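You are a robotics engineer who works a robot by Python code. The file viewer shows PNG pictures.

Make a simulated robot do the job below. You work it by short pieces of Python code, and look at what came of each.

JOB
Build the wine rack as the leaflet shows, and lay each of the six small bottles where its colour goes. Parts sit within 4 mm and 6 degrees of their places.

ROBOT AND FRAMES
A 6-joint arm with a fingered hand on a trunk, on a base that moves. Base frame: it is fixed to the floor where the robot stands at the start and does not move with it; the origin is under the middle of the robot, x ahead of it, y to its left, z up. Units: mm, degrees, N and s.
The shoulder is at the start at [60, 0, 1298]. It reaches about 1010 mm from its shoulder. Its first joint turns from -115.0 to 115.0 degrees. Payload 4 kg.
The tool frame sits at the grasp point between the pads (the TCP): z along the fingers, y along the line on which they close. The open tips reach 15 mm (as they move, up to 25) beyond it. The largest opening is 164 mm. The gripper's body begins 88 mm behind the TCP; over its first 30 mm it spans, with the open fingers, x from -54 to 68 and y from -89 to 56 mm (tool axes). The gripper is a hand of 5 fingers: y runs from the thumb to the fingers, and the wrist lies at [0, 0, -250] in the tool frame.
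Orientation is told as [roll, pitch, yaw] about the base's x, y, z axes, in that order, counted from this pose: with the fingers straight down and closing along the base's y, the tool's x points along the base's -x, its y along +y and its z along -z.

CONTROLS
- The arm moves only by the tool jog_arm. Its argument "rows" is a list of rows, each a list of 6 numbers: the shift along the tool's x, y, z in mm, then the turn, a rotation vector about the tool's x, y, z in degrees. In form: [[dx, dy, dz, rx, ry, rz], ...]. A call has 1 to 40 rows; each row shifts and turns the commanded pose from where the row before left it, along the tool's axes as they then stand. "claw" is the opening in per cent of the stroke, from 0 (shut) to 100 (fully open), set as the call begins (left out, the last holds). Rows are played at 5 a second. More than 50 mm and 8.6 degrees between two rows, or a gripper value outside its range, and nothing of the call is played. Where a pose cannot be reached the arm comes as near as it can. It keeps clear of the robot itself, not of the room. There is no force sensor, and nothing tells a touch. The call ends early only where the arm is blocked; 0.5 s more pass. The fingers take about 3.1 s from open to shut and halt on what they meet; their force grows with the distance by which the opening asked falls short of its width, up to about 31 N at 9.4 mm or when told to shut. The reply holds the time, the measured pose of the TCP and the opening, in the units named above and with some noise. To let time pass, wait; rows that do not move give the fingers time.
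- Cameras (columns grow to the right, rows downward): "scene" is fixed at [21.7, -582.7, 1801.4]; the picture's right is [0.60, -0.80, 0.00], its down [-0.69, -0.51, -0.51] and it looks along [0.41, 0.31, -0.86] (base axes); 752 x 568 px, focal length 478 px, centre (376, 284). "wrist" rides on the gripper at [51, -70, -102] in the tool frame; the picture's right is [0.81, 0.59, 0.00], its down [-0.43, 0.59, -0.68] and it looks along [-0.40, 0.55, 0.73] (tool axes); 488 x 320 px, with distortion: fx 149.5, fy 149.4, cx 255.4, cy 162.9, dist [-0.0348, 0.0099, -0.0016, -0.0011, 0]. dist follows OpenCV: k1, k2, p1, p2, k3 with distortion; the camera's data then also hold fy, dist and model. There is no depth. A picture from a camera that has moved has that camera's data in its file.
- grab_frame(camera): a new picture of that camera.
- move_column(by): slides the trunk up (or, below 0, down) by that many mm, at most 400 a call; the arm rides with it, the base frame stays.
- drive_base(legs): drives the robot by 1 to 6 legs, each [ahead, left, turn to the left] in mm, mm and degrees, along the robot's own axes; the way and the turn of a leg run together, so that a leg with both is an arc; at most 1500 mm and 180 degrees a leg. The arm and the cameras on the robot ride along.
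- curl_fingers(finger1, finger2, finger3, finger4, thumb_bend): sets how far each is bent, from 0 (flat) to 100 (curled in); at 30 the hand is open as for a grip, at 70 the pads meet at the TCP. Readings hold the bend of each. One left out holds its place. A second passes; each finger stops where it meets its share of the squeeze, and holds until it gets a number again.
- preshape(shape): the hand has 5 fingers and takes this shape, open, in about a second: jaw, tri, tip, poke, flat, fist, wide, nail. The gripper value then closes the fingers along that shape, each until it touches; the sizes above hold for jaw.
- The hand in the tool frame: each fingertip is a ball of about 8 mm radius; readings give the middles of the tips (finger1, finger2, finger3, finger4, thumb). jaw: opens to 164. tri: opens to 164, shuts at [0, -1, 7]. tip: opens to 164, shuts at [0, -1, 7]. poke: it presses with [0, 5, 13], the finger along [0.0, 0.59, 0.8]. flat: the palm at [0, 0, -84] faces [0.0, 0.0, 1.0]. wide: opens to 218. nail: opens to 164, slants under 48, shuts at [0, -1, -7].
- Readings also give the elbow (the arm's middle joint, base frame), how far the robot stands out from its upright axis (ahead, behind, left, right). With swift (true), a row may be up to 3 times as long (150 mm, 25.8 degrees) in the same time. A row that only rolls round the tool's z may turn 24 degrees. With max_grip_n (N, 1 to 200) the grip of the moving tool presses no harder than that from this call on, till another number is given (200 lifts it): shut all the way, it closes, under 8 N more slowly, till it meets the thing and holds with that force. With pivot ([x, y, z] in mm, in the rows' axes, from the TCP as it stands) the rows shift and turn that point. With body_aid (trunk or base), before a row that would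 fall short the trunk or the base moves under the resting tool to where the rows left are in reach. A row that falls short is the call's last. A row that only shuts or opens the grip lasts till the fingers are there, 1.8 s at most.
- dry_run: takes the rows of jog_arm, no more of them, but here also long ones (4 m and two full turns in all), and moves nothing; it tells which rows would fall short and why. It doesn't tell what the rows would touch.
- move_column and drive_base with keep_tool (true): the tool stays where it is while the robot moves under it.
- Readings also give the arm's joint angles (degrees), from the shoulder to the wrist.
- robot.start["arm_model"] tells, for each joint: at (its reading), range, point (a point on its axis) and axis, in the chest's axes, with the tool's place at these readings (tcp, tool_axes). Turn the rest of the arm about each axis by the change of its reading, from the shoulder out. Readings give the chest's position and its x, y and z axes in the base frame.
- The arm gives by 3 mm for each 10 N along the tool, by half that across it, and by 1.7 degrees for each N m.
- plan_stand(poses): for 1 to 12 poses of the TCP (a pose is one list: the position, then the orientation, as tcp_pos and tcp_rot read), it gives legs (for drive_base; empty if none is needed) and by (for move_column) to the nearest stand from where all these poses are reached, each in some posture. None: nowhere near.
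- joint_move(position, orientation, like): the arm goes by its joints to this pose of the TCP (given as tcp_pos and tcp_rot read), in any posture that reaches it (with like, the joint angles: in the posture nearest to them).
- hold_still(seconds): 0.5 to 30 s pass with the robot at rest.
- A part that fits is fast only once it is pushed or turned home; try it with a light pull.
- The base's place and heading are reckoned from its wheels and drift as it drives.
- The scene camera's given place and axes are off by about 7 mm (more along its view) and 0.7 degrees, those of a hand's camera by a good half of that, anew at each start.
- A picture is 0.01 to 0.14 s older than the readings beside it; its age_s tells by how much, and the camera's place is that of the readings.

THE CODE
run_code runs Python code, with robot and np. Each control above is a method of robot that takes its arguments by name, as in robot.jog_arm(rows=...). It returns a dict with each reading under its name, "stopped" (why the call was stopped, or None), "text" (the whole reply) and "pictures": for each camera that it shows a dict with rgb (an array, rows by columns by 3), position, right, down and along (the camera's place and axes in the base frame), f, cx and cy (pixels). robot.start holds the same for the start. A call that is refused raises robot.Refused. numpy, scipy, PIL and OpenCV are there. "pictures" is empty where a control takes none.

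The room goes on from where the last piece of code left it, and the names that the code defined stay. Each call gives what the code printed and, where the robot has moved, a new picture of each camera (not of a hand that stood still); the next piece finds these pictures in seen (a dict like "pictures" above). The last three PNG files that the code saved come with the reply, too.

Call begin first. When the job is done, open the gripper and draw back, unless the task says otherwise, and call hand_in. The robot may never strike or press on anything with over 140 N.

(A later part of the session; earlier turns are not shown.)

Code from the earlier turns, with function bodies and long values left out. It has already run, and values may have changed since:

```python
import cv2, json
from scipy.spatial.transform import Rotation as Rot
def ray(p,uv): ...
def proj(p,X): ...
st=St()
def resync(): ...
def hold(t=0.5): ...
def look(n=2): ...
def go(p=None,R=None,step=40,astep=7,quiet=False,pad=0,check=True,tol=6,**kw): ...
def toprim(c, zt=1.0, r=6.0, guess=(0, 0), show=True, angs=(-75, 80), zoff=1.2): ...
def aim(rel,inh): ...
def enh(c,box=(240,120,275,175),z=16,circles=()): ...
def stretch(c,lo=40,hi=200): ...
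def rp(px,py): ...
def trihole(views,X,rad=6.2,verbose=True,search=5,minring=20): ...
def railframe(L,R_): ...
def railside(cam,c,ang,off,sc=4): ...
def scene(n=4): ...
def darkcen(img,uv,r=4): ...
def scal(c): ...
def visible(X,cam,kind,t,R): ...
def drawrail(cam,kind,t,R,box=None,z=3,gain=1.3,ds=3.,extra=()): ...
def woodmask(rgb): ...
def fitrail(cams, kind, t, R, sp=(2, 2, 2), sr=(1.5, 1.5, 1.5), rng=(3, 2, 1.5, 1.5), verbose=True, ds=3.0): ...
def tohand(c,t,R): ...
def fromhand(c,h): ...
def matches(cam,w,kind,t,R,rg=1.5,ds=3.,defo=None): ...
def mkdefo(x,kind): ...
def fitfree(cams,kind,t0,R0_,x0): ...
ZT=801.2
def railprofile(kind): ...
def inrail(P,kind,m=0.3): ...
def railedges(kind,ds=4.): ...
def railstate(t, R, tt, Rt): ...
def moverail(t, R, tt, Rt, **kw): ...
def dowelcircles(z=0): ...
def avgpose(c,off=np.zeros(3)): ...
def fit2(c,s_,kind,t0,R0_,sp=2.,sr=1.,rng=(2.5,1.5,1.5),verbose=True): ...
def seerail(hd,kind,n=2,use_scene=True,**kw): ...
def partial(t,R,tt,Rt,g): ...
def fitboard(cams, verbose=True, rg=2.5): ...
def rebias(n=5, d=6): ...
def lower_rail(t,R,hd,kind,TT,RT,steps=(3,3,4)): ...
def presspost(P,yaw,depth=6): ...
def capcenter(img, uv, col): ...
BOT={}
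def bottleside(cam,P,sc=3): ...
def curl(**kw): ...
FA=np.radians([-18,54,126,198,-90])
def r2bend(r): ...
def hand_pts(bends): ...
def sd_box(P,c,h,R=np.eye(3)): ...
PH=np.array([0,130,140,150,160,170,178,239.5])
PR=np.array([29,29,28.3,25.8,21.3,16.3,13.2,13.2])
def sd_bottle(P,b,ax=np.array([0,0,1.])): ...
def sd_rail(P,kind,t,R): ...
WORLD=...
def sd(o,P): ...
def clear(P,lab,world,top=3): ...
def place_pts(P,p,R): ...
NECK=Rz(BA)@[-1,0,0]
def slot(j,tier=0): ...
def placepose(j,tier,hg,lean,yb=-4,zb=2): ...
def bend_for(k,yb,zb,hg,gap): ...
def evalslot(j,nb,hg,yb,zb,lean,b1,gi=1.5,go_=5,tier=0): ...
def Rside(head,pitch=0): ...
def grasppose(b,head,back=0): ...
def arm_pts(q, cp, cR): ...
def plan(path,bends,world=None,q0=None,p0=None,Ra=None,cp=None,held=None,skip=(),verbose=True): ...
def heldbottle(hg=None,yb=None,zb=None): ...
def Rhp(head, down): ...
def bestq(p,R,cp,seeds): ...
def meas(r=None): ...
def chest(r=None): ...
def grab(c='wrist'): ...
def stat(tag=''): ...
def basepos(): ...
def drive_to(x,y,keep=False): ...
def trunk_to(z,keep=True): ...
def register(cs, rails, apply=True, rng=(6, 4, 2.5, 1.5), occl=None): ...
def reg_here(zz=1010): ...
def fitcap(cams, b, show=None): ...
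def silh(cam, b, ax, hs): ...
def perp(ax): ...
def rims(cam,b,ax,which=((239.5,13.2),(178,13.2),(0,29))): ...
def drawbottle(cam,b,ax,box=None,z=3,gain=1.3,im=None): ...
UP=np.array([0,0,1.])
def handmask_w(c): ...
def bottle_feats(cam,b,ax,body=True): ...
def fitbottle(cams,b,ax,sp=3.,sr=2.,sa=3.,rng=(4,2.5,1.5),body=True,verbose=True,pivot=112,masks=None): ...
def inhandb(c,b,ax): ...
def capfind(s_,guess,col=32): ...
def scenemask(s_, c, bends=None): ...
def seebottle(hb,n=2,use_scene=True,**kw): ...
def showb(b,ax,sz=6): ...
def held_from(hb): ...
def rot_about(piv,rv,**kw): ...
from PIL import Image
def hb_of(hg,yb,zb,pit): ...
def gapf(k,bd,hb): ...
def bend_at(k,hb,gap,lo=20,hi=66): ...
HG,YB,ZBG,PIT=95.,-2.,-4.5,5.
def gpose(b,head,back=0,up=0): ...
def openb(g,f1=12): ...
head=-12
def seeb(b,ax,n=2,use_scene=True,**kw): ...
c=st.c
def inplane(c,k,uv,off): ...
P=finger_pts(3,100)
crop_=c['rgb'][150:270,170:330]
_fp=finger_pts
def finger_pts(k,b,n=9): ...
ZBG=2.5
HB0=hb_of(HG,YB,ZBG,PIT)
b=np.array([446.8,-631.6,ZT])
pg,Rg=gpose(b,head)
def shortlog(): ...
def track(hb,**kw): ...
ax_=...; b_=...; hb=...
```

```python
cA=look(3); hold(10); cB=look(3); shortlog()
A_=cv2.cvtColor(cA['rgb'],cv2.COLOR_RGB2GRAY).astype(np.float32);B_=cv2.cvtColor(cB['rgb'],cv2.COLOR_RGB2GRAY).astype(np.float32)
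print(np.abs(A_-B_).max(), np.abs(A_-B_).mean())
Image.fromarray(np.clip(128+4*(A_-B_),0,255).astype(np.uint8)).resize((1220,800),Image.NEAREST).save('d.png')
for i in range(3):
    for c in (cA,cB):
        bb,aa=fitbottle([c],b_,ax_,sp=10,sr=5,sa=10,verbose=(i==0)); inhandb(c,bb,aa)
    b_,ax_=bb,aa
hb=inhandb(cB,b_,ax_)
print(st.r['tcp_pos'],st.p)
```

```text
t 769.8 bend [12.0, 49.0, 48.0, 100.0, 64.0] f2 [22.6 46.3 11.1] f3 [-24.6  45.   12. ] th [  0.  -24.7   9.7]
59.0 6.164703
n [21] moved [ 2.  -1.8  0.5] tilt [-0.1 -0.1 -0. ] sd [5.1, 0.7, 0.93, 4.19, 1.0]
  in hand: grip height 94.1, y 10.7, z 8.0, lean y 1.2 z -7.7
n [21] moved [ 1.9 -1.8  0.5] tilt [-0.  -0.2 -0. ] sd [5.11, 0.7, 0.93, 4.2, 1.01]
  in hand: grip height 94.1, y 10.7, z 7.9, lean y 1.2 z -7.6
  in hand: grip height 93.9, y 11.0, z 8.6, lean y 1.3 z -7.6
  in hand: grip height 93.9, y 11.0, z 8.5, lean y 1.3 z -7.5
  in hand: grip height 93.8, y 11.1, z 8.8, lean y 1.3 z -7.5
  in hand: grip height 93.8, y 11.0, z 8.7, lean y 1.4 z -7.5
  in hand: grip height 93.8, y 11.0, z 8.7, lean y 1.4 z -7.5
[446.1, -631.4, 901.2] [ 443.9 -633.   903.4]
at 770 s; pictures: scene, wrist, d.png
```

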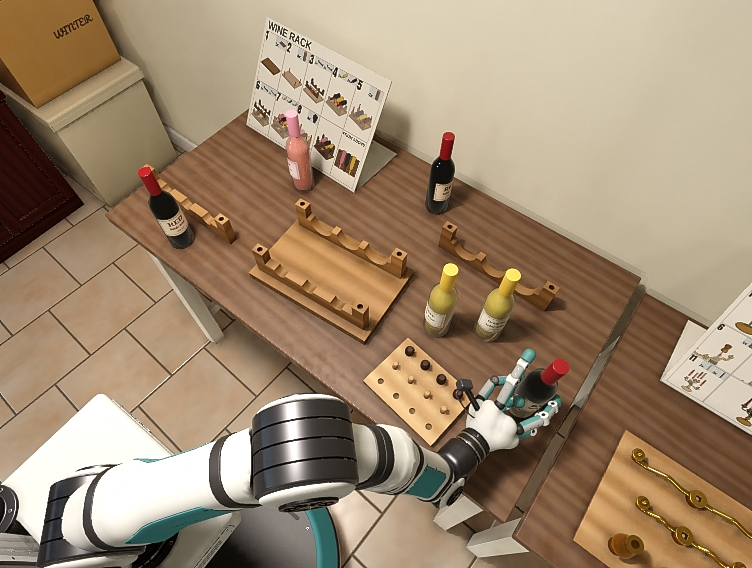

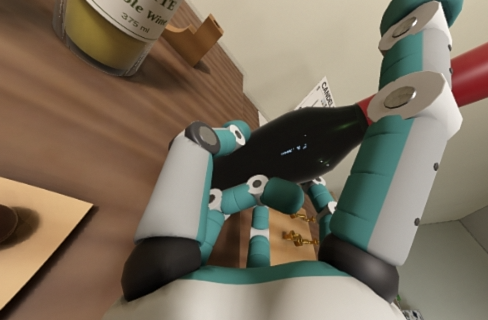

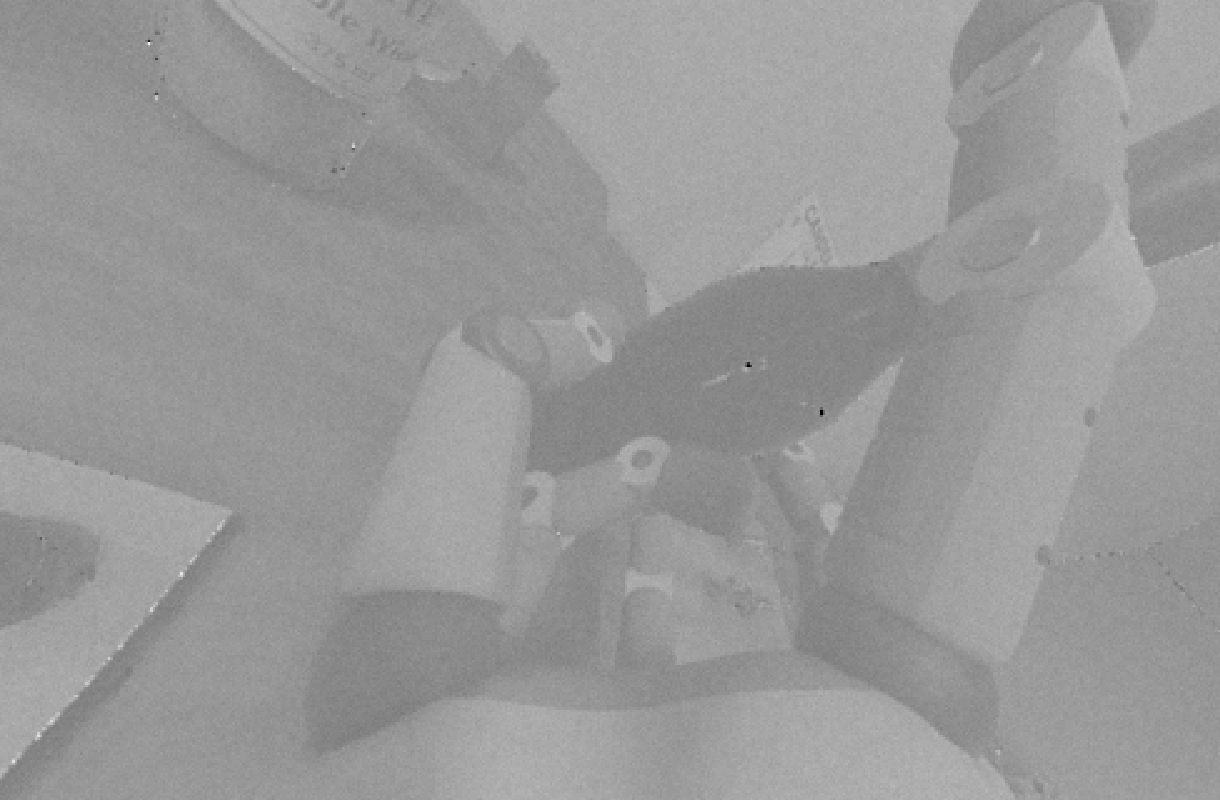

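```python
WORLD.pop('red3')
b_,ax_,hb=seebottle(hb,sp=4,sr=3,sa=3); print(b_,ax_*100)
resync()
def lowest(b,ax):
    hs=np.linspace(0,239.5,60); return (b[2]+hs*ax[2]-np.interp(hs,PH,PR)*np.sqrt(max(0,1-ax[2]**2))).min()
print('lowest over table',lowest(b_,ax_)-ZT)
def tippose(down,xy,gap,hb,head):
    R=Rhp(head,down); z=ZT+gap-lowest(R@hb[0],R@hb[1]); return np.array([xy[0],xy[1],z]),R
path=[tippose(d,st.p[:2]+np.array([35,-15])*d/90,7,hb,head) for d in (15,25,35,45,55,65,75,85,92)]
print(plan(path,[12,49,48,100,64],held=held_from(hb))[0])
showb(b_,ax_)
```

```text
n [18, 74] moved [ 0.8 -0.5  0.1] tilt [-0.6 -0.5 -0. ] sd [1.47, 0.35, 0.42, 0.79, 0.21]
  in hand: grip height 93.6, y 11.1, z 9.8, lean y 2.0 z -7.9
[ 457.1 -643.8  806.1] [-5.6 -2.9 99.8]
lowest over table 3.0840165853406916
[ 451.2 -635.6  907.3] q [ 44.  44. 109. 140.  53. -72.] margin 21 (j6) err 0.0 dq 7 (6.6, 'held', 'table')
[ 455.1 -637.3  910.3] q [ 43.  40. 107. 132.  39. -63.] margin 27 (j5) err 0.0 dq 7 (7.9, 'held', 'table')
[ 459.  -638.9  910.3] q [ 42.  38. 103. 115.  27. -46.] margin 39 (j5) err 0.0 dq 10 (8.7, 'held', 'table')
[ 462.9 -640.6  907.3] q [ 40.  38.  97.  80.  20. -10.] margin 47 (j4) err 0.0 dq 21 (9.1, 'held', 'table')
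[ 466.7 -642.3  901.2] q [38. 40. 89. 40. 24. 30.] margin 53 (j4) err 0.0 dq 22 (9.4, 'held', 'table')
[ 470.6 -643.9  892.3] q [37. 44. 79. 18. 35. 52.] margin 46 (j6) err 0.0 dq 13 (9.4, 'held', 'table')
[ 474.5 -645.6  880.8] q [35. 51. 67.  8. 48. 62.] margin 33 (j6) err 0.0 dq 7 (9.3, 'held', 'table')
[ 478.4 -647.3  867.1] q [34. 60. 51.  2. 64. 67.] margin 17 (j6) err 0.0 dq 9 (8.8, 'held', 'table')
[ 481.1 -648.4  856.5] q [33. 71. 32. -1. 78. 69.] margin 3 (j6) err 0.0 dq 11 (8.3, 'held', 'table')
True
at 770 s; pictures: scene, wrist, a.png
```

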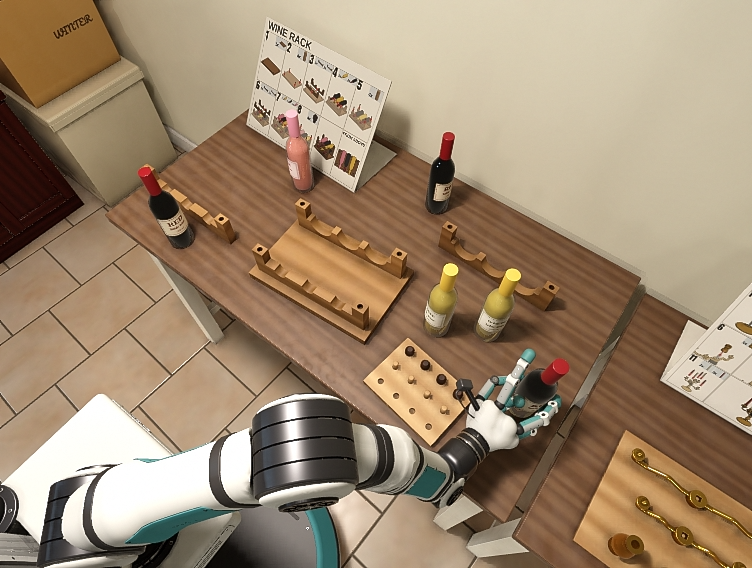

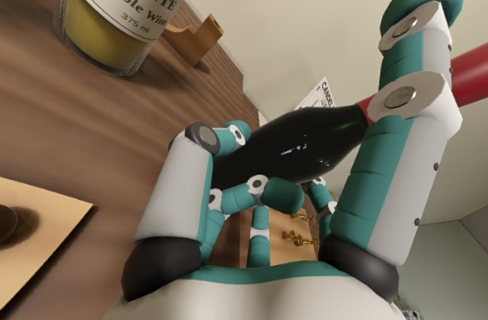

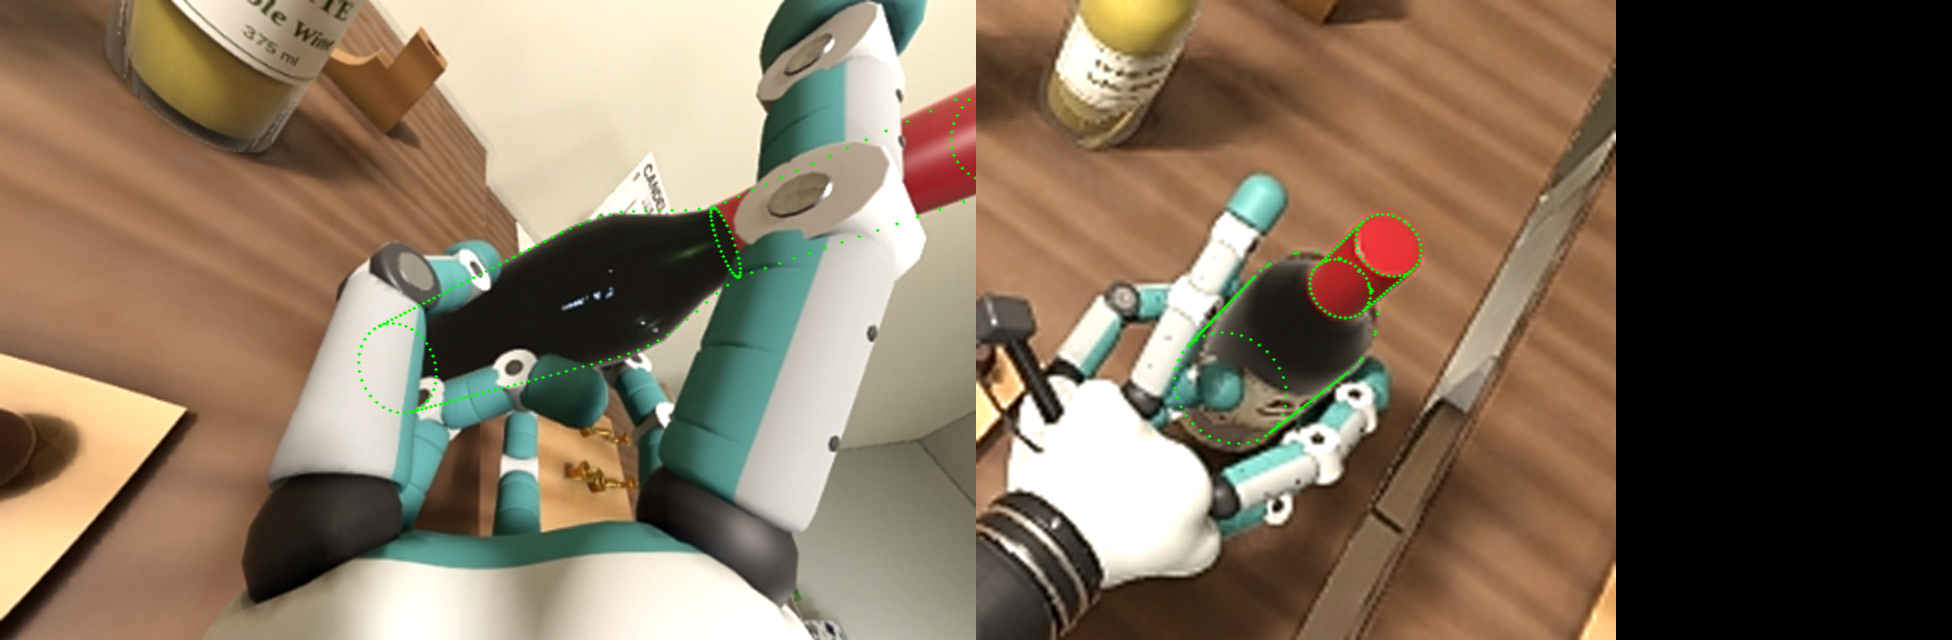

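```python
def upright(b,ax,frac=1.):
    rv=np.cross(ax,UP); rv=np.degrees(np.arcsin(np.linalg.norm(rv)))*rv/np.linalg.norm(rv)*frac; rot_about(b,rv,astep=1.5,quiet=True)
upright(b_,ax_,.85); b_,ax_,hb=seebottle(hb,sp=3,sr=2,sa=2); print(b_,ax_*100,'gap',lowest(b_,ax_)-ZT)
g=lowest(b_,ax_)-ZT
for dz in (g-1,2,1.5):
    go(st.p-[0,0,dz],step=2,quiet=True); shortlog(); print(st.r['tcp_pos'],st.p)
```

```text
n [21, 75] moved [-1.2  0.8 -0.2] tilt [0.9 0.1 0. ] sd [1.06, 0.31, 0.37, 0.58, 0.18]
  in hand: grip height 94.0, y 10.7, z 8.1, lean y 1.7 z -7.1
[ 454.2 -644.3  806.5] [  0.5  -0.2 100. ] gap 5.120027895633598
  t 773.0 bend [12.0, 49.0, 48.0, 100.0, 64.0] f2 [21.9 46.4 10.9] f3 [-24.6  45.   12. ] th [  0.  -24.7   9.7]
[451.0, -629.4, 897.8] [ 449.9 -630.7  897.2]
  t 773.4 bend [12.0, 49.0, 48.0, 100.0, 64.0] f2 [21.9 46.4 10.9] f3 [-24.6  45.   12. ] th [  0.  -24.7   9.7]
[449.4, -629.2, 896.3] [ 449.9 -630.7  895.2]
  t 773.9 bend [12.0, 49.0, 48.0, 100.0, 64.0] f2 [21.9 46.4 10.9] f3 [-23.8  44.4  11.6] th [  0.  -24.7   9.7]
[449.7, -629.4, 895.9] [ 449.9 -630.7  893.7]
at 774 s; pictures: scene, wrist
```

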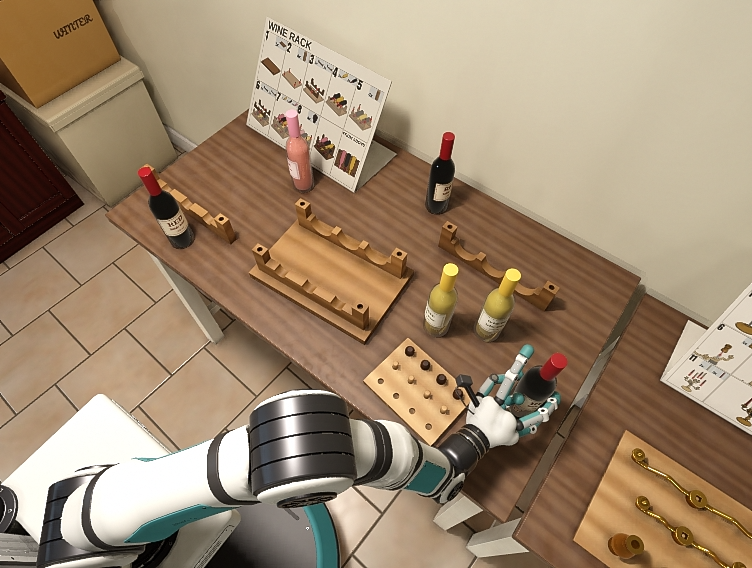

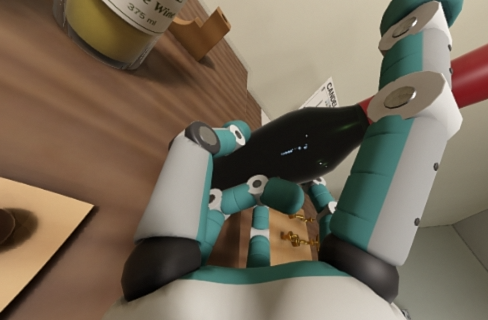

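```python
for f,t in ((47,62),(45,59),(40,52)):
    curl(finger2=f,finger3=f,thumb_bend=t); shortlog(); print(st.r['tcp_pos'])
go(st.p+[0,0,2],quiet=True)
b_,ax_,hb=seeb(np.array([454,-644,ZT]),UP.copy(),sp=4,sr=1,sa=1.5); print(b_,ax_*100)
hd=np.array([np.cos(np.radians(head)),np.sin(np.radians(head)),0])
go(st.p-hd*75+[0,0,12],step=12)
b_,ax_,hb=seeb(b_,UP.copy(),sp=4,sr=1,sa=1.5); print(b_,ax_*100); ca=st.c
showb(b_,ax_)
```

```text
t 775.7 bend [12.0, 47.0, 47.0, 100.0, 62.0] f2 [32.9 44.4  5.4] f3 [-30.8  45.6   6. ] th [ -0.1 -25.9   6.9]
[450.8, -629.8, 894.2]
  t 776.9 bend [12.0, 45.0, 45.0, 100.0, 58.0] f2 [34.3 46.8  5.7] f3 [-35.1  48.6   5.2] th [  0.2 -31.9   7.7]
[449.1, -629.5, 896.7]
  t 777.8 bend [12.0, 39.0, 40.0, 100.0, 52.0] f2 [41.2 57.2  6.2] f3 [-41.2  56.2   7.1] th [  0.7 -44.7   6.6]
[449.7, -628.8, 895.4]
n [35, 108] moved [-1.3 -0.8  0.2] tilt [-0.6  0.4 -0. ] sd [0.55, 0.18, 0.37, 0.31, 0.11]
  in hand: grip height 94.5, y 11.7, z 6.6, lean y 1.6 z -8.0
[ 453.9 -645.6  801.4] [ -1.1   0.8 100. ]
 t 780.8 pos [ 375.7 -615.8  909.8] rot [  14.6   82.4 -177.6] err [-0.8 -0.7  2.1] [-0.3 -0.1  0. ] grip 92.6 q [49.2, 43.0, 0.0, 120.7, 140.4, 69.9, -81.5] 
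n [75, 119] moved [-1.8  1.2 -0.8] tilt [-0.1  0.2 -0. ] sd [0.49, 0.15, 0.49, 0.28, 0.1]
  in hand: grip height 98.3, y 12.5, z 81.1, lean y 1.8 z -7.5
[ 452.3 -644.8  800.6] [ -0.1   0.3 100. ]
at 781 s; pictures: scene, wrist, a.png
```

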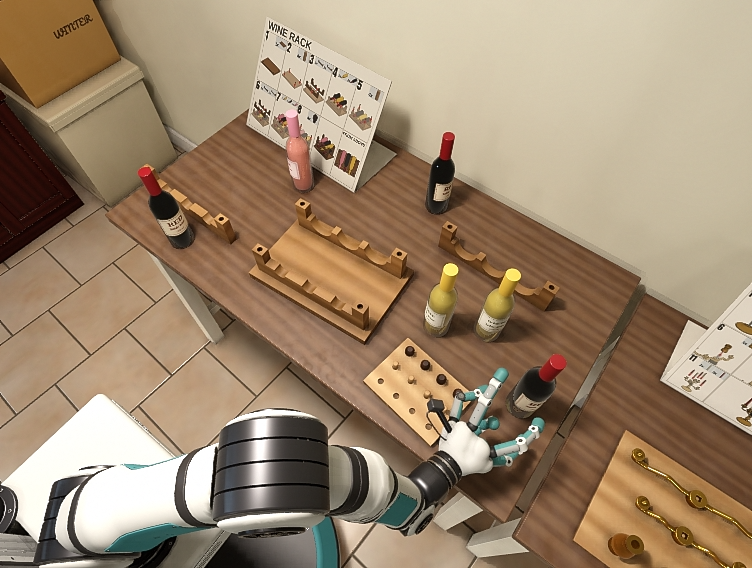

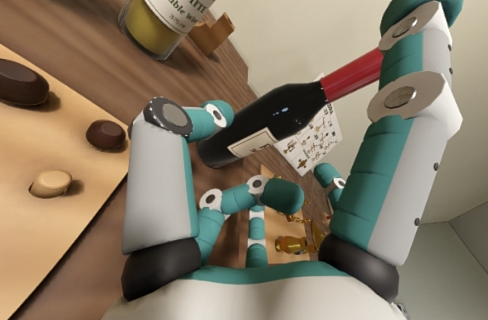

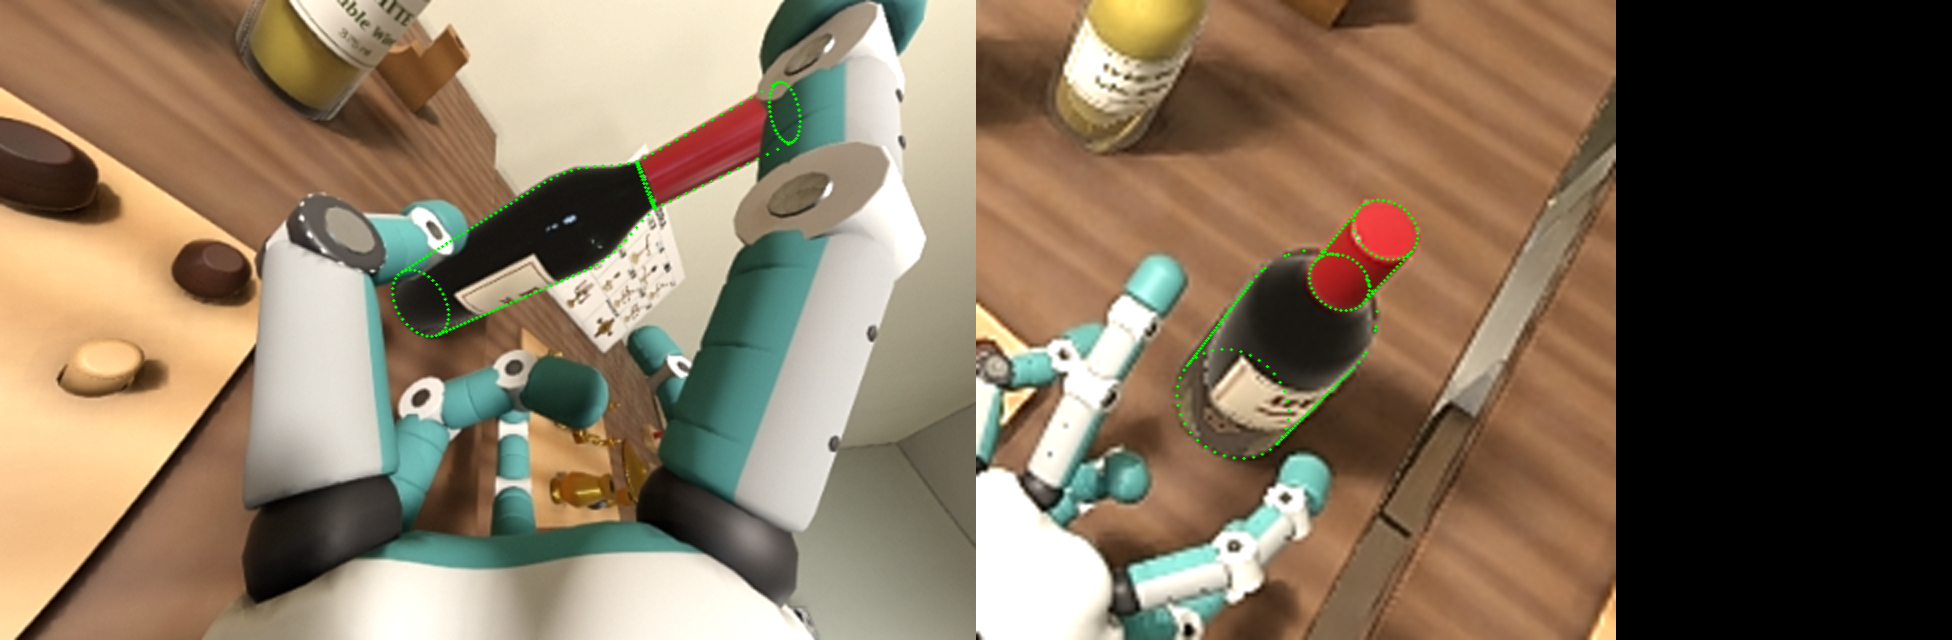

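```python
BOT['red3']=np.array([452.3,-644.7,ZT]); WORLD['red3']=('bottle',BOT['red3'],UP.copy())
c=st.c
for off in (8,10,12):
    print(off,'th PIP',inplane(c,4,(175.8,116.3),off),'DIP',inplane(c,4,(217.3,115.3),off),'f2 DIP',inplane(c,1,(339.8,182.8),off),'f1 PIP',inplane(c,0,(399.8,94.8),off),'DIP',inplane(c,0,(404.8,25.8),off))
print(st.r['fingertips'])
L3=(52.8,34.2,21.1)
_t=np.radians(np.linspace(0,90,181)); _e=L3[0]+L3[1]*np.exp(1j*_t)+L3[2]*np.exp(1.7j*_t)
def joints(r,z):
    d=complex(z+90,-(r-48.5)); t=np.interp(-min(abs(d),108.05),-np.abs(_e),_t); e=L3[0]+L3[1]*np.exp(1j*t)+L3[2]*np.exp(1.7j*t); u=d/abs(d)/(e/abs(e))
    K=L3[0]*u; M_=K+L3[1]*u*np.exp(1j*t); f=lambda w:np.array([48.5-w.imag,w.real-90]); return f(K),f(M_)
for r,z in ((44.7,6.6),(70.5,6.2),(112,-7.1),(-20.7,-47.3)): print(r,z,joints(r,z))
```

```text
8 th PIP [ 67.8 -41.9] DIP [ 51.7 -13.1] f2 DIP [ 76.5 -14.4] f1 PIP [ 83.6 -53.8] DIP [102.6 -27. ]
10 th PIP [ 67.9 -44.6] DIP [ 52.6 -17.2] f2 DIP [ 73.7 -16.7] f1 PIP [ 82.9 -55.9] DIP [101.1 -30.3]
12 th PIP [ 68.1 -47.3] DIP [ 53.5 -21.2] f2 DIP [ 70.9 -19. ] f1 PIP [ 82.3 -58. ] DIP [ 99.6 -33.6]
[[106.1, -35.2, -5.7], [41.6, 56.2, 6.5], [-41.2, 56.2, 7.1], [20.1, 6.4, -46.2], [0.7, -44.7, 6.6]]
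44.7 6.6 (array([ 69.1, -41.4]), array([59.4, -8.6]))
70.5 6.2 (array([ 79.3, -47.1]), array([ 79.4, -12.9]))
112 -7.1 (array([ 90. , -57.3]), array([106.8, -27.6]))
-20.7 -47.3 (array([ 30.5, -40.4]), array([ -3.3, -35.3]))
at 781 s; pictures: none, as the robot has not moved
```

```python
def mkhb(hg,yb,zb,p,dl):
    p,dl=np.radians([p,dl]); a=np.array([np.cos(p)*np.cos(dl),-np.cos(p)*np.sin(dl),-np.sin(p)]); return np.array([0,yb,zb])-a*hg,a
def bframe(hb):
    e1=hb[1]; e3=np.array([0,0,1.])-e1[2]*e1; e3/=np.linalg.norm(e3); return np.c_[e1,np.cross(e3,e1),e3]
def toolfor(hb,foot,axis,appr):
    appr=appr-(appr@axis)*axis; appr=appr/np.linalg.norm(appr); R=np.c_[axis,np.cross(appr,axis),appr]@bframe(hb).T; return foot-R@hb[0],R
def hvec(h): return np.array([np.cos(np.radians(h)),np.sin(np.radians(h)),0])
def lvec(ln): return Rot.from_rotvec(NECK*ln,degrees=True).apply([0,0,-1.])
def rackpose(hb,j,tier,ln,dx=0,up=0): return toolfor(hb,slot(j,tier)+NECK*dx+UP*up,NECK,lvec(ln))
def describe(hb,tips):
    F=bframe(hb); return (np.array(tips)-hb[0])@F
def evalgrip(hg,yb,zb,p,dl,ln,dx,j=1,verbose=False):
    hb=mkhb(hg,yb,zb,p,dl); bd=[0,bend_at(1,hb,0),bend_at(2,hb,0),0,bend_at(4,hb,0,hi=70)]
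    D=describe(hb,[finger_pts(k,bd[k])[-1,:3] for k in (1,2,4)]); h2,h3,ht=D[:,0]
    F3=(ht-90+.5*(h2-ht))/(h2-h3); sh=(h2-ht)/(h2-h3); ratio=max(F3/sh,(0.5-F3)/(1-sh))
    # park f4 for the pick-up
    best=(-99,0)
    for b4 in np.arange(20,42,1.):
        P=finger_pts(3,b4); m=min(gapf(3,b4,hb)[0],((P[:,:3]-hb[0])@hb[1]-P[:,3]).min())
        if m>best[0]: best=(round(m,1),b4)
    Wd={k:WORLD[k] for k in ('board','front1','back1')}; Wd['nb']=('bottle',slot(j-1),NECK)
    pp,R=rackpose(hb,j,0,ln,dx); ob=[0,bend_at(1,hb,2),bend_at(2,hb,2),0,bend_at(4,hb,1,hi=70)]
    P,lab=hand_pts(ob); cl=clear(place_pts(P,pp,R),lab,Wd,top=4)
    return cl,best,round(ratio,2),np.round(D[:,0]),np.round(D[:,2]),round(gapf(0,0,hb)[0],1)
for a in [(98,9,-9,5,3,20,14),(98,9,-9,5,3,27,14),(98,12,-9,5,0,20,14),(98,5,-9,5,6,20,14),(98,9,-6,5,3,25,14),(98,9,-9,10,3,20,14),(98,9,-12,5,3,15,14),(100,9,-9,5,3,20,0)]:
    print(a,evalgrip(*a))
```

```text
(98, 9, -9, 5, 3, 20, 14) ([(2.0, 'th', 'nb'), (2.5, 'f3', 'back1'), (2.6, 'f1', 'front1'), (2.7, 'f2', 'board')], (np.float64(2.9), np.float64(29.0)), np.float64(0.82), array([125.,  61.,  98.]), array([18., 13., 16.]), np.float64(15.8))
(98, 9, -9, 5, 3, 27, 14) ([(-0.4, 'f2', 'board'), (2.5, 'f3', 'back1'), (2.6, 'th', 'nb'), (4.0, 'f3', 'board')], (np.float64(2.9), np.float64(29.0)), np.float64(0.82), array([125.,  61.,  98.]), array([18., 13., 16.]), np.float64(15.8))
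(98, 12, -9, 5, 0, 20, 14) ([(1.8, 'th', 'nb'), (2.1, 'f2', 'board'), (2.8, 'f1', 'front1'), (4.9, 'f3', 'back1')], (np.float64(1.5), np.float64(29.0)), np.float64(0.7), array([130.,  62.,  97.]), array([19., 13., 16.]), np.float64(24.0))
(98, 5, -9, 5, 6, 20, 14) ([(0.2, 'f3', 'back1'), (1.7, 'f1', 'front1'), (2.0, 'th', 'nb'), (3.4, 'f2', 'board')], (np.float64(3.6), np.float64(28.0)), np.float64(1.03), array([119.,  61., 100.]), array([18., 13., 16.]), np.float64(6.5))
(98, 9, -6, 5, 3, 25, 14) ([(2.6, 'f3', 'back1'), (2.8, 'f2', 'board'), (2.8, 'th', 'nb'), (6.6, 'f1', 'front1')], (np.float64(3.4), np.float64(29.0)), np.float64(0.82), array([126.,  61.,  99.]), array([15., 10., 13.]), np.float64(16.4))
(98, 9, -9, 10, 3, 20, 14) ([(-2.9, 'f1', 'front1'), (0.8, 'f2', 'board'), (1.9, 'th', 'nb'), (6.1, 'f3', 'back1')], (np.float64(3.5), np.float64(30.0)), np.float64(0.77), array([123.,  60.,  97.]), array([21.,  9., 16.]), np.float64(14.4))
(98, 9, -12, 5, 3, 15, 14) ([(-1.3, 'f1', 'front1'), (0.3, 'f4', 'nb'), (0.9, 'th', 'nb'), (2.3, 'f3', 'back1')], (np.float64(2.4), np.float64(29.0)), np.float64(0.81), array([124.,  61.,  98.]), array([21., 16., 19.]), np.float64(15.2))
(100, 9, -9, 5, 3, 20, 0) ([(-9.5, 'f3', 'back1'), (-4.3, 'f1', 'front1'), (2.0, 'th', 'nb'), (2.8, 'f2', 'board')], (np.float64(3.4), np.float64(27.0)), np.float64(0.89), array([127.,  63., 100.]), array([18., 13., 16.]), np.float64(15.8))
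at 781 s; pictures: none, as the robot has not moved
```

```python
HB=mkhb(97,9,-9,5,3)
def gpose(b,head,back=0,up=0,side=0): return toolfor(HB,b+UP*up-hvec(head)*back+hvec(head+90)*side,UP,hvec(head))
def openb(g,f4=29): return [0,bend_at(1,HB,g),bend_at(2,HB,g),f4,bend_at(4,HB,g,hi=70)]
OB=openb(14); print(np.round(OB,1),np.round(openb(0),1))
b=BOT['red3']; resync()
pA=gpose(b,head,70,25,4); pB=gpose(b,head,20,4,4); pC=gpose(b,head,0,2,4); pD=gpose(b,head)
ok,_=plan([pA],[12,40,40,100,52]); ok2,_=plan([pB,pC,pD],OB,p0=pA[0],Ra=pA[1]); print(ok,ok2)
if ok and ok2:
    go(*pA,step=10); curl(finger1=OB[0],finger2=OB[1],finger3=OB[2],finger4=OB[3],thumb_bend=OB[4]); print(st.r['bend'],st.r['fingertips'])
    ca=look(2); go(*pB,step=12)
    b_,ax_,hb=seeb(b,UP.copy(),sp=3,sr=.5,sa=1.5); print(b_,ax_*100)
    b3,ax3=fitbottle([ca,st.c],b,UP.copy(),sp=3,sr=.5,sa=1.5); print(b3,ax3*100)
    showb(b_,ax_)
```

```text
[ 0.  39.2 35.4 29.  54.7] [ 0.  49.3 46.  29.  61.9]
[ 395.3 -619.3  922.9] q [ 48.  44. 118. 141.  70. -76.] margin 11 (j6) err 0.0 dq 3 (33.6, 'f3', 'red3')
[ 444.2 -629.7  901.9] q [ 44.  50. 109. 145.  67. -75.] margin 11 (j6) err 0.0 dq 6 (6.5, 'f4', 'table')
[ 463.8 -633.9  899.9] q [ 43.  51. 106. 145.  66. -74.] margin 14 (j6) err 0.0 dq 2 (4.5, 'f4', 'table')
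[ 463.  -637.8  897.9] q [ 44.  52. 105. 145.  66. -74.] margin 15 (j6) err 0.0 dq 0 (2.5, 'f4', 'table')
True True
 t 782.3 pos [ 395.2 -619.   923.3] rot [-30.   84.4 137.5] err [-0.2  0.3  0.4] [-0.2 -0.1 -0.4] grip 92.6 q [47.6, 43.6, 0.0, 118.1, 142.0, 70.6, -76.0] 
[3.0, 39.0, 35.0, 74.0, 54.0] [[111.0, -36.0, -11.0], [42.7, 57.1, 6.0], [-47.1, 64.5, 6.7], [-8.1, -3.7, -4.9], [-0.5, -40.8, 7.2]]
 t 785.6 pos [ 444.3 -629.5  901.6] rot [-30.2  84.5 137.6] err [ 0.   0.2 -0.3] [-0.3 -0.2 -0.1] grip 97.8 q [44.2, 49.7, 0.0, 109.2, 145.0, 67.7, -75.3] 
n [59, 107] moved [-0.8  0.3  0.8] tilt [-0.   0.2 -0. ] sd [0.35, 0.15, 0.31, 0.21, 0.11]
  in hand: grip height 97.8, y 13.2, z 10.8, lean y -3.0 z -5.0
[ 451.6 -644.8  802. ] [ -0.1   0.3 100. ]
n [78, 63] moved [-2.1  2.2  0.7] tilt [-0.1 -0.1 -0. ] sd [0.58, 0.22, 0.27, 0.33, 0.12]
[ 450.4 -642.3  801.9] [ -0.1  -0.2 100. ]
at 786 s; pictures: scene, wrist, a.png
```

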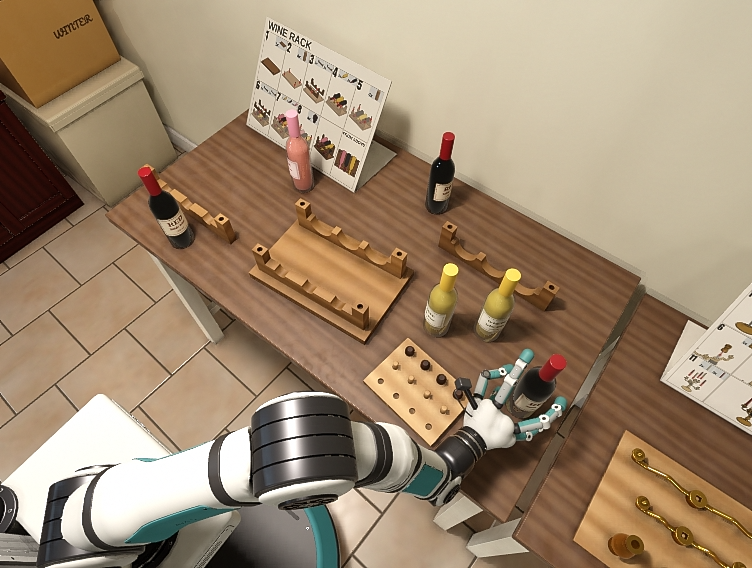

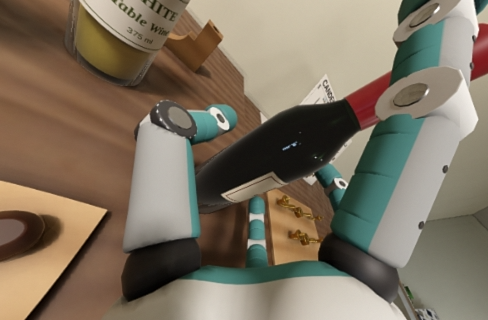

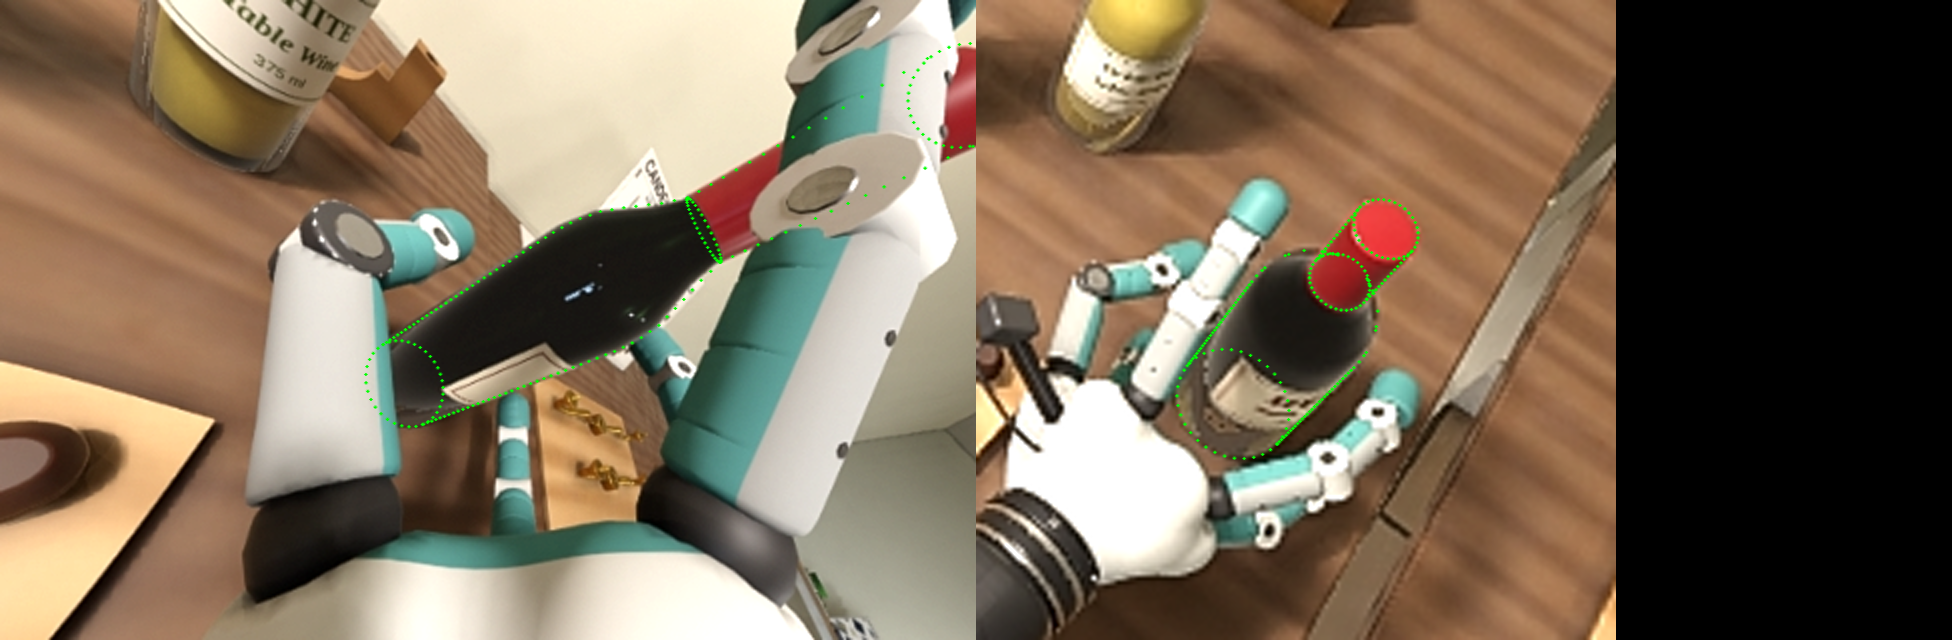

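```python
hold(.5); print(st.r['bend'],st.r['fingertips'])
b=np.array([451.3,-644.2,ZT]); BOT['red3']=b
if abs(st.r['bend'][3]-29)<3:
    go(*gpose(b,head,0,2,4),step=7,quiet=True); go(*gpose(b,head,0,.5,0),step=3)
    o=openb(2); curl(finger2=o[1],finger3=o[2],thumb_bend=o[4]); shortlog(); print(st.r['fingertips'])
    b_,ax_,hb=seeb(b,UP.copy(),sp=3,sr=.7,sa=1.5); print(b_,ax_*100); print(describe(hb,st.r['fingertips']))
    showb(b_,ax_)
```

```text
[3.0, 39.0, 35.0, 27.0, 54.0] [[111.0, -36.0, -11.0], [42.7, 57.1, 6.0], [-47.1, 64.5, 6.7], [-89.9, -29.5, 5.7], [-0.5, -40.8, 7.2]]
 t 788.5 pos [ 461.3 -636.4  898.5] rot [-29.9  84.4 137.7] err [-0.6  0.9  0.1] [-0.2 -0.1 -0.3] grip 97.8 q [43.4, 51.4, 0.0, 105.7, 145.4, 65.9, -74.4] 
  t 789.4 bend [3.0, 47.0, 44.0, 27.0, 60.0] f2 [33.  45.3  7.5] f3 [-36.   49.8   7.2] th [  0.6 -28.6   6.8]
[[111.0, -36.0, -11.0], [33.0, 45.3, 7.5], [-36.0, 49.8, 7.2], [-89.9, -29.5, 5.7], [0.6, -28.6, 6.8]]
n [36, 73] moved [0.1 1.1 0.3] tilt [ 0.1 -0.5 -0. ] sd [0.52, 0.31, 0.36, 0.3, 0.18]
  in hand: grip height 96.3, y 8.1, z -8.3, lean y -2.4 z -4.6
[ 451.2 -642.2  801.5] [  0.2  -0.8 100. ]
[[208.9 -39.3   6.4]
 [126.3  38.6  18.3]
 [ 57.4  40.2  12.5]
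 [  7.2 -41.3   6.9]
 [ 97.2 -36.6  15.3]]
at 790 s; pictures: scene, wrist, a.png
```

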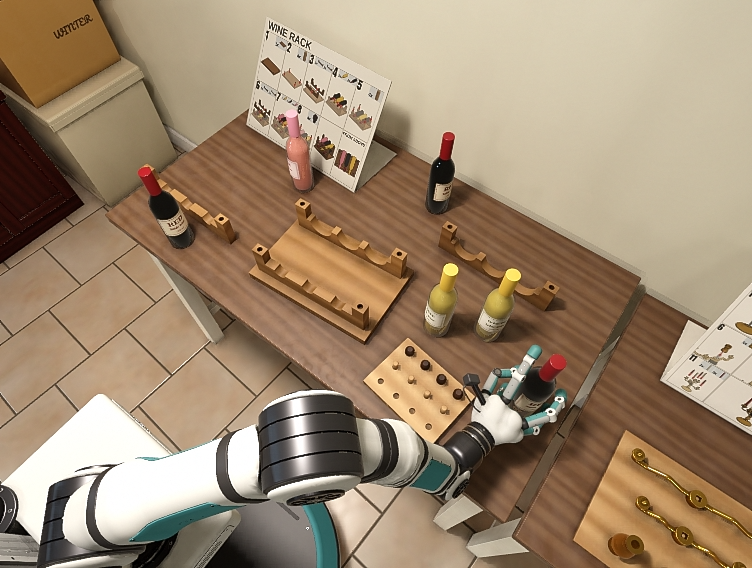

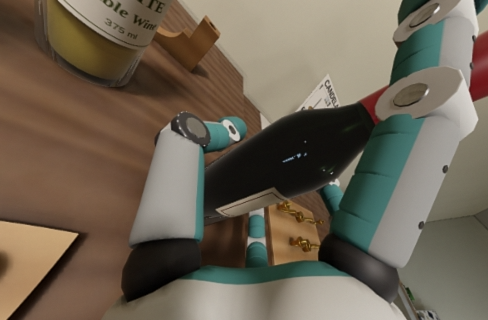

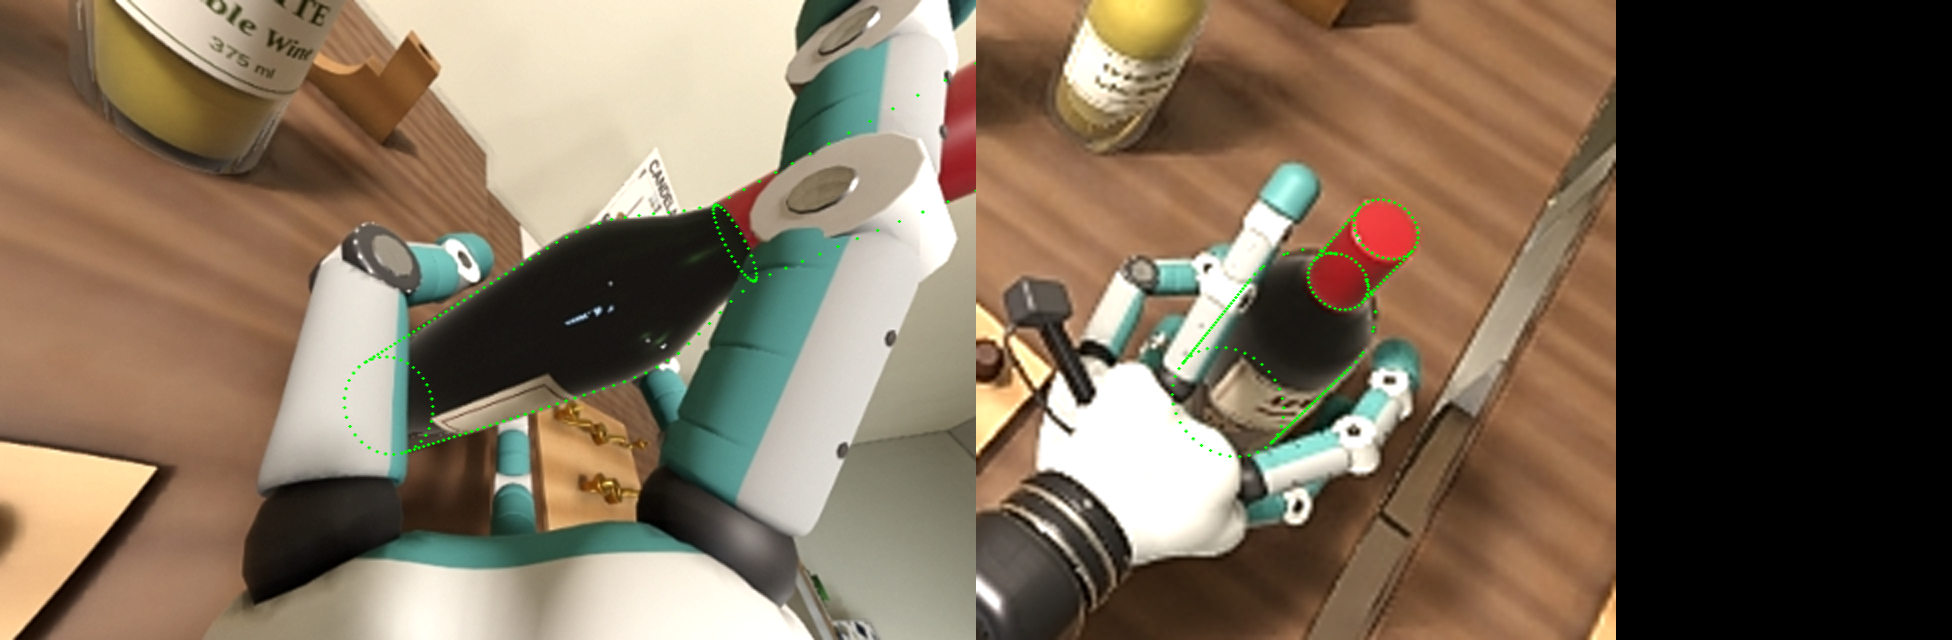

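```python
curl(finger2=64,finger3=62,thumb_bend=72); shortlog(); print(st.r['tcp_pos']); hold(1); shortlog()
go(st.p+[0,0,7],step=3,quiet=True); shortlog(); print(st.r['tcp_pos'],st.p, st.r['fingertips'])
for i in range(2): b_,ax_,hb=seebottle(hb,sp=6,sr=4,sa=3,rng=(7,4,2.5,1.5))
print(b_,ax_*100); print(describe(hb,st.r['fingertips']))
showb(b_,ax_)
```

```text
t 791.2 bend [3.0, 46.0, 44.0, 27.0, 70.0] f2 [28.7 47.  12. ] f3 [-30.4  50.9  11. ] th [ -0.1 -13.    9.3]
[462.3, -632.9, 898.5]
  t 792.2 bend [3.0, 46.0, 44.0, 27.0, 70.0] f2 [28.7 47.  12. ] f3 [-30.4  50.9  11. ] th [ -0.1 -13.    9.3]
  t 793.0 bend [3.0, 46.0, 43.0, 27.0, 70.0] f2 [25.7 49.3 12.1] f3 [-31.8  51.8  11.2] th [ -0.5 -11.    8. ]
[462.1, -635.6, 903.1] [ 462.  -637.3  905.4] [[111.0, -36.0, -11.0], [25.7, 49.3, 12.1], [-31.8, 51.8, 11.2], [-89.9, -29.5, 5.7], [-0.5, -11.0, 8.0]]
n [11, 14] moved [0.8 2.5 2.1] tilt [-1.7  1.1 -0. ] sd [0.77, 0.46, 0.66, 0.79, 0.33]
  in hand: grip height 94.2, y 5.6, z -7.6, lean y -3.1 z -6.4
n [13, 17] moved [-0.   0.7  0.6] tilt [ 0.4 -0.   0. ] sd [0.66, 0.39, 0.67, 0.56, 0.31]
  in hand: grip height 93.7, y 4.9, z -7.9, lean y -3.2 z -6.0
[ 455.8 -640.9  810.3] [ -2.    0.3 100. ]
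[[206.5 -34.7   8.8]
 [114.7  45.8  22.3]
 [ 57.5  45.1  15.4]
 [  4.9 -39.3   4.3]
 [ 92.4 -15.9  15.8]]
at 794 s; pictures: scene, wrist, a.png
```

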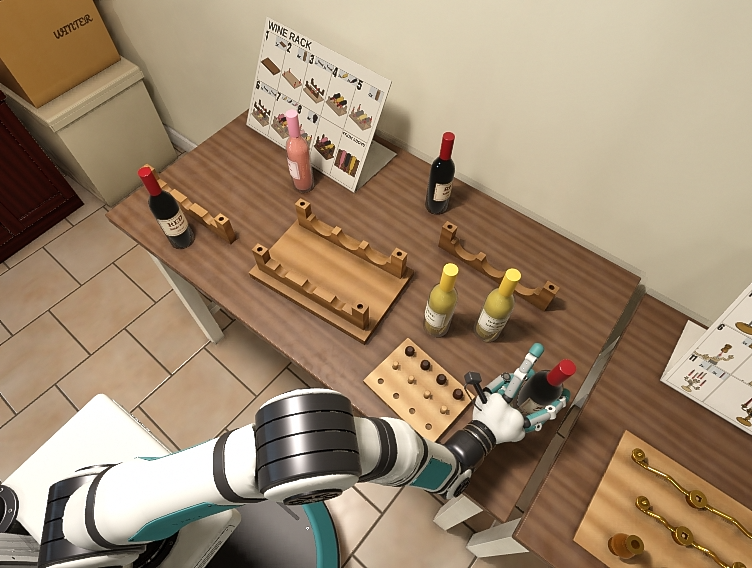

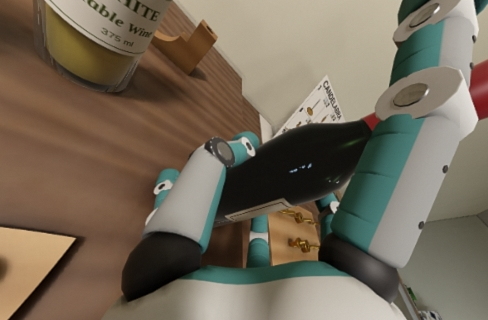

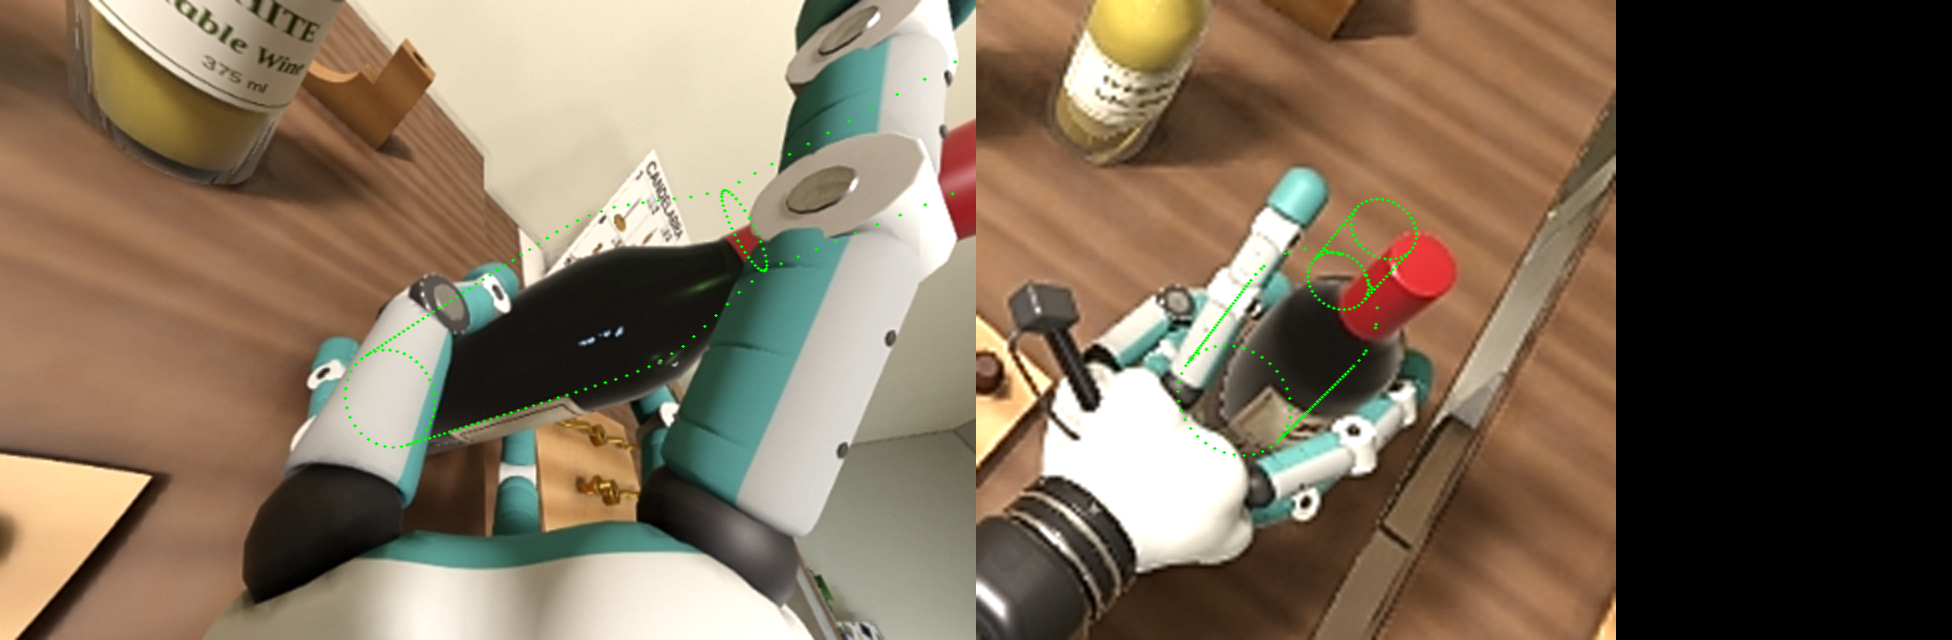

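```python
def guess_hb(hg=97,p=5):
    T_=np.array(st.r['fingertips']); f2,f3,th=T_[1],T_[2],T_[4]; w=(0-f3[0])/(f2[0]-f3[0]); m=f3+(f2-f3)*w
    half=np.linalg.norm((m-th)[1:])/2; past=np.sqrt(max(35.5**2-half**2,0)); mid=(m+th)/2
    dl=np.degrees(np.arctan2(f3[1]-f2[1],f2[0]-f3[0]))-1
    return mkhb(hg,mid[1],mid[2]-past,p,dl)
hb=guess_hb(); print(hb)
for i in range(2): b_,ax_,hb=seebottle(hb,sp=6,sr=4,sa=3,rng=(7,4,2.5,1.5))
print(b_,ax_*100); print(describe(hb,st.r['fingertips']))
showb(b_,ax_)
```

```text
(array([-96.6,  22.2,   0.6]), array([ 1. , -0. , -0.1]))
n [27, 68] moved [-0.9  1.6 -0.2] tilt [ 0.3 -1.4 -0.1] sd [0.69, 0.48, 0.44, 0.38, 0.28]
  in hand: grip height 97.4, y 18.0, z -9.2, lean y -0.2 z -4.4
n [24, 68] moved [ 0.4 -0.3  0. ] tilt [-0.2  0.1  0. ] sd [0.72, 0.48, 0.45, 0.41, 0.28]
  in hand: grip height 97.3, y 18.2, z -8.7, lean y -0.3 z -4.6
[ 450.9 -648.6  806.1] [-0.7 -5.1 99.9]
[[208.4 -53.6   6.7]
 [121.   31.2  22.8]
 [ 63.8  33.4  17.2]
 [  6.8 -48.2   7.1]
 [ 95.6 -29.2  16.6]]
at 795 s; pictures: scene, wrist, a.png
```

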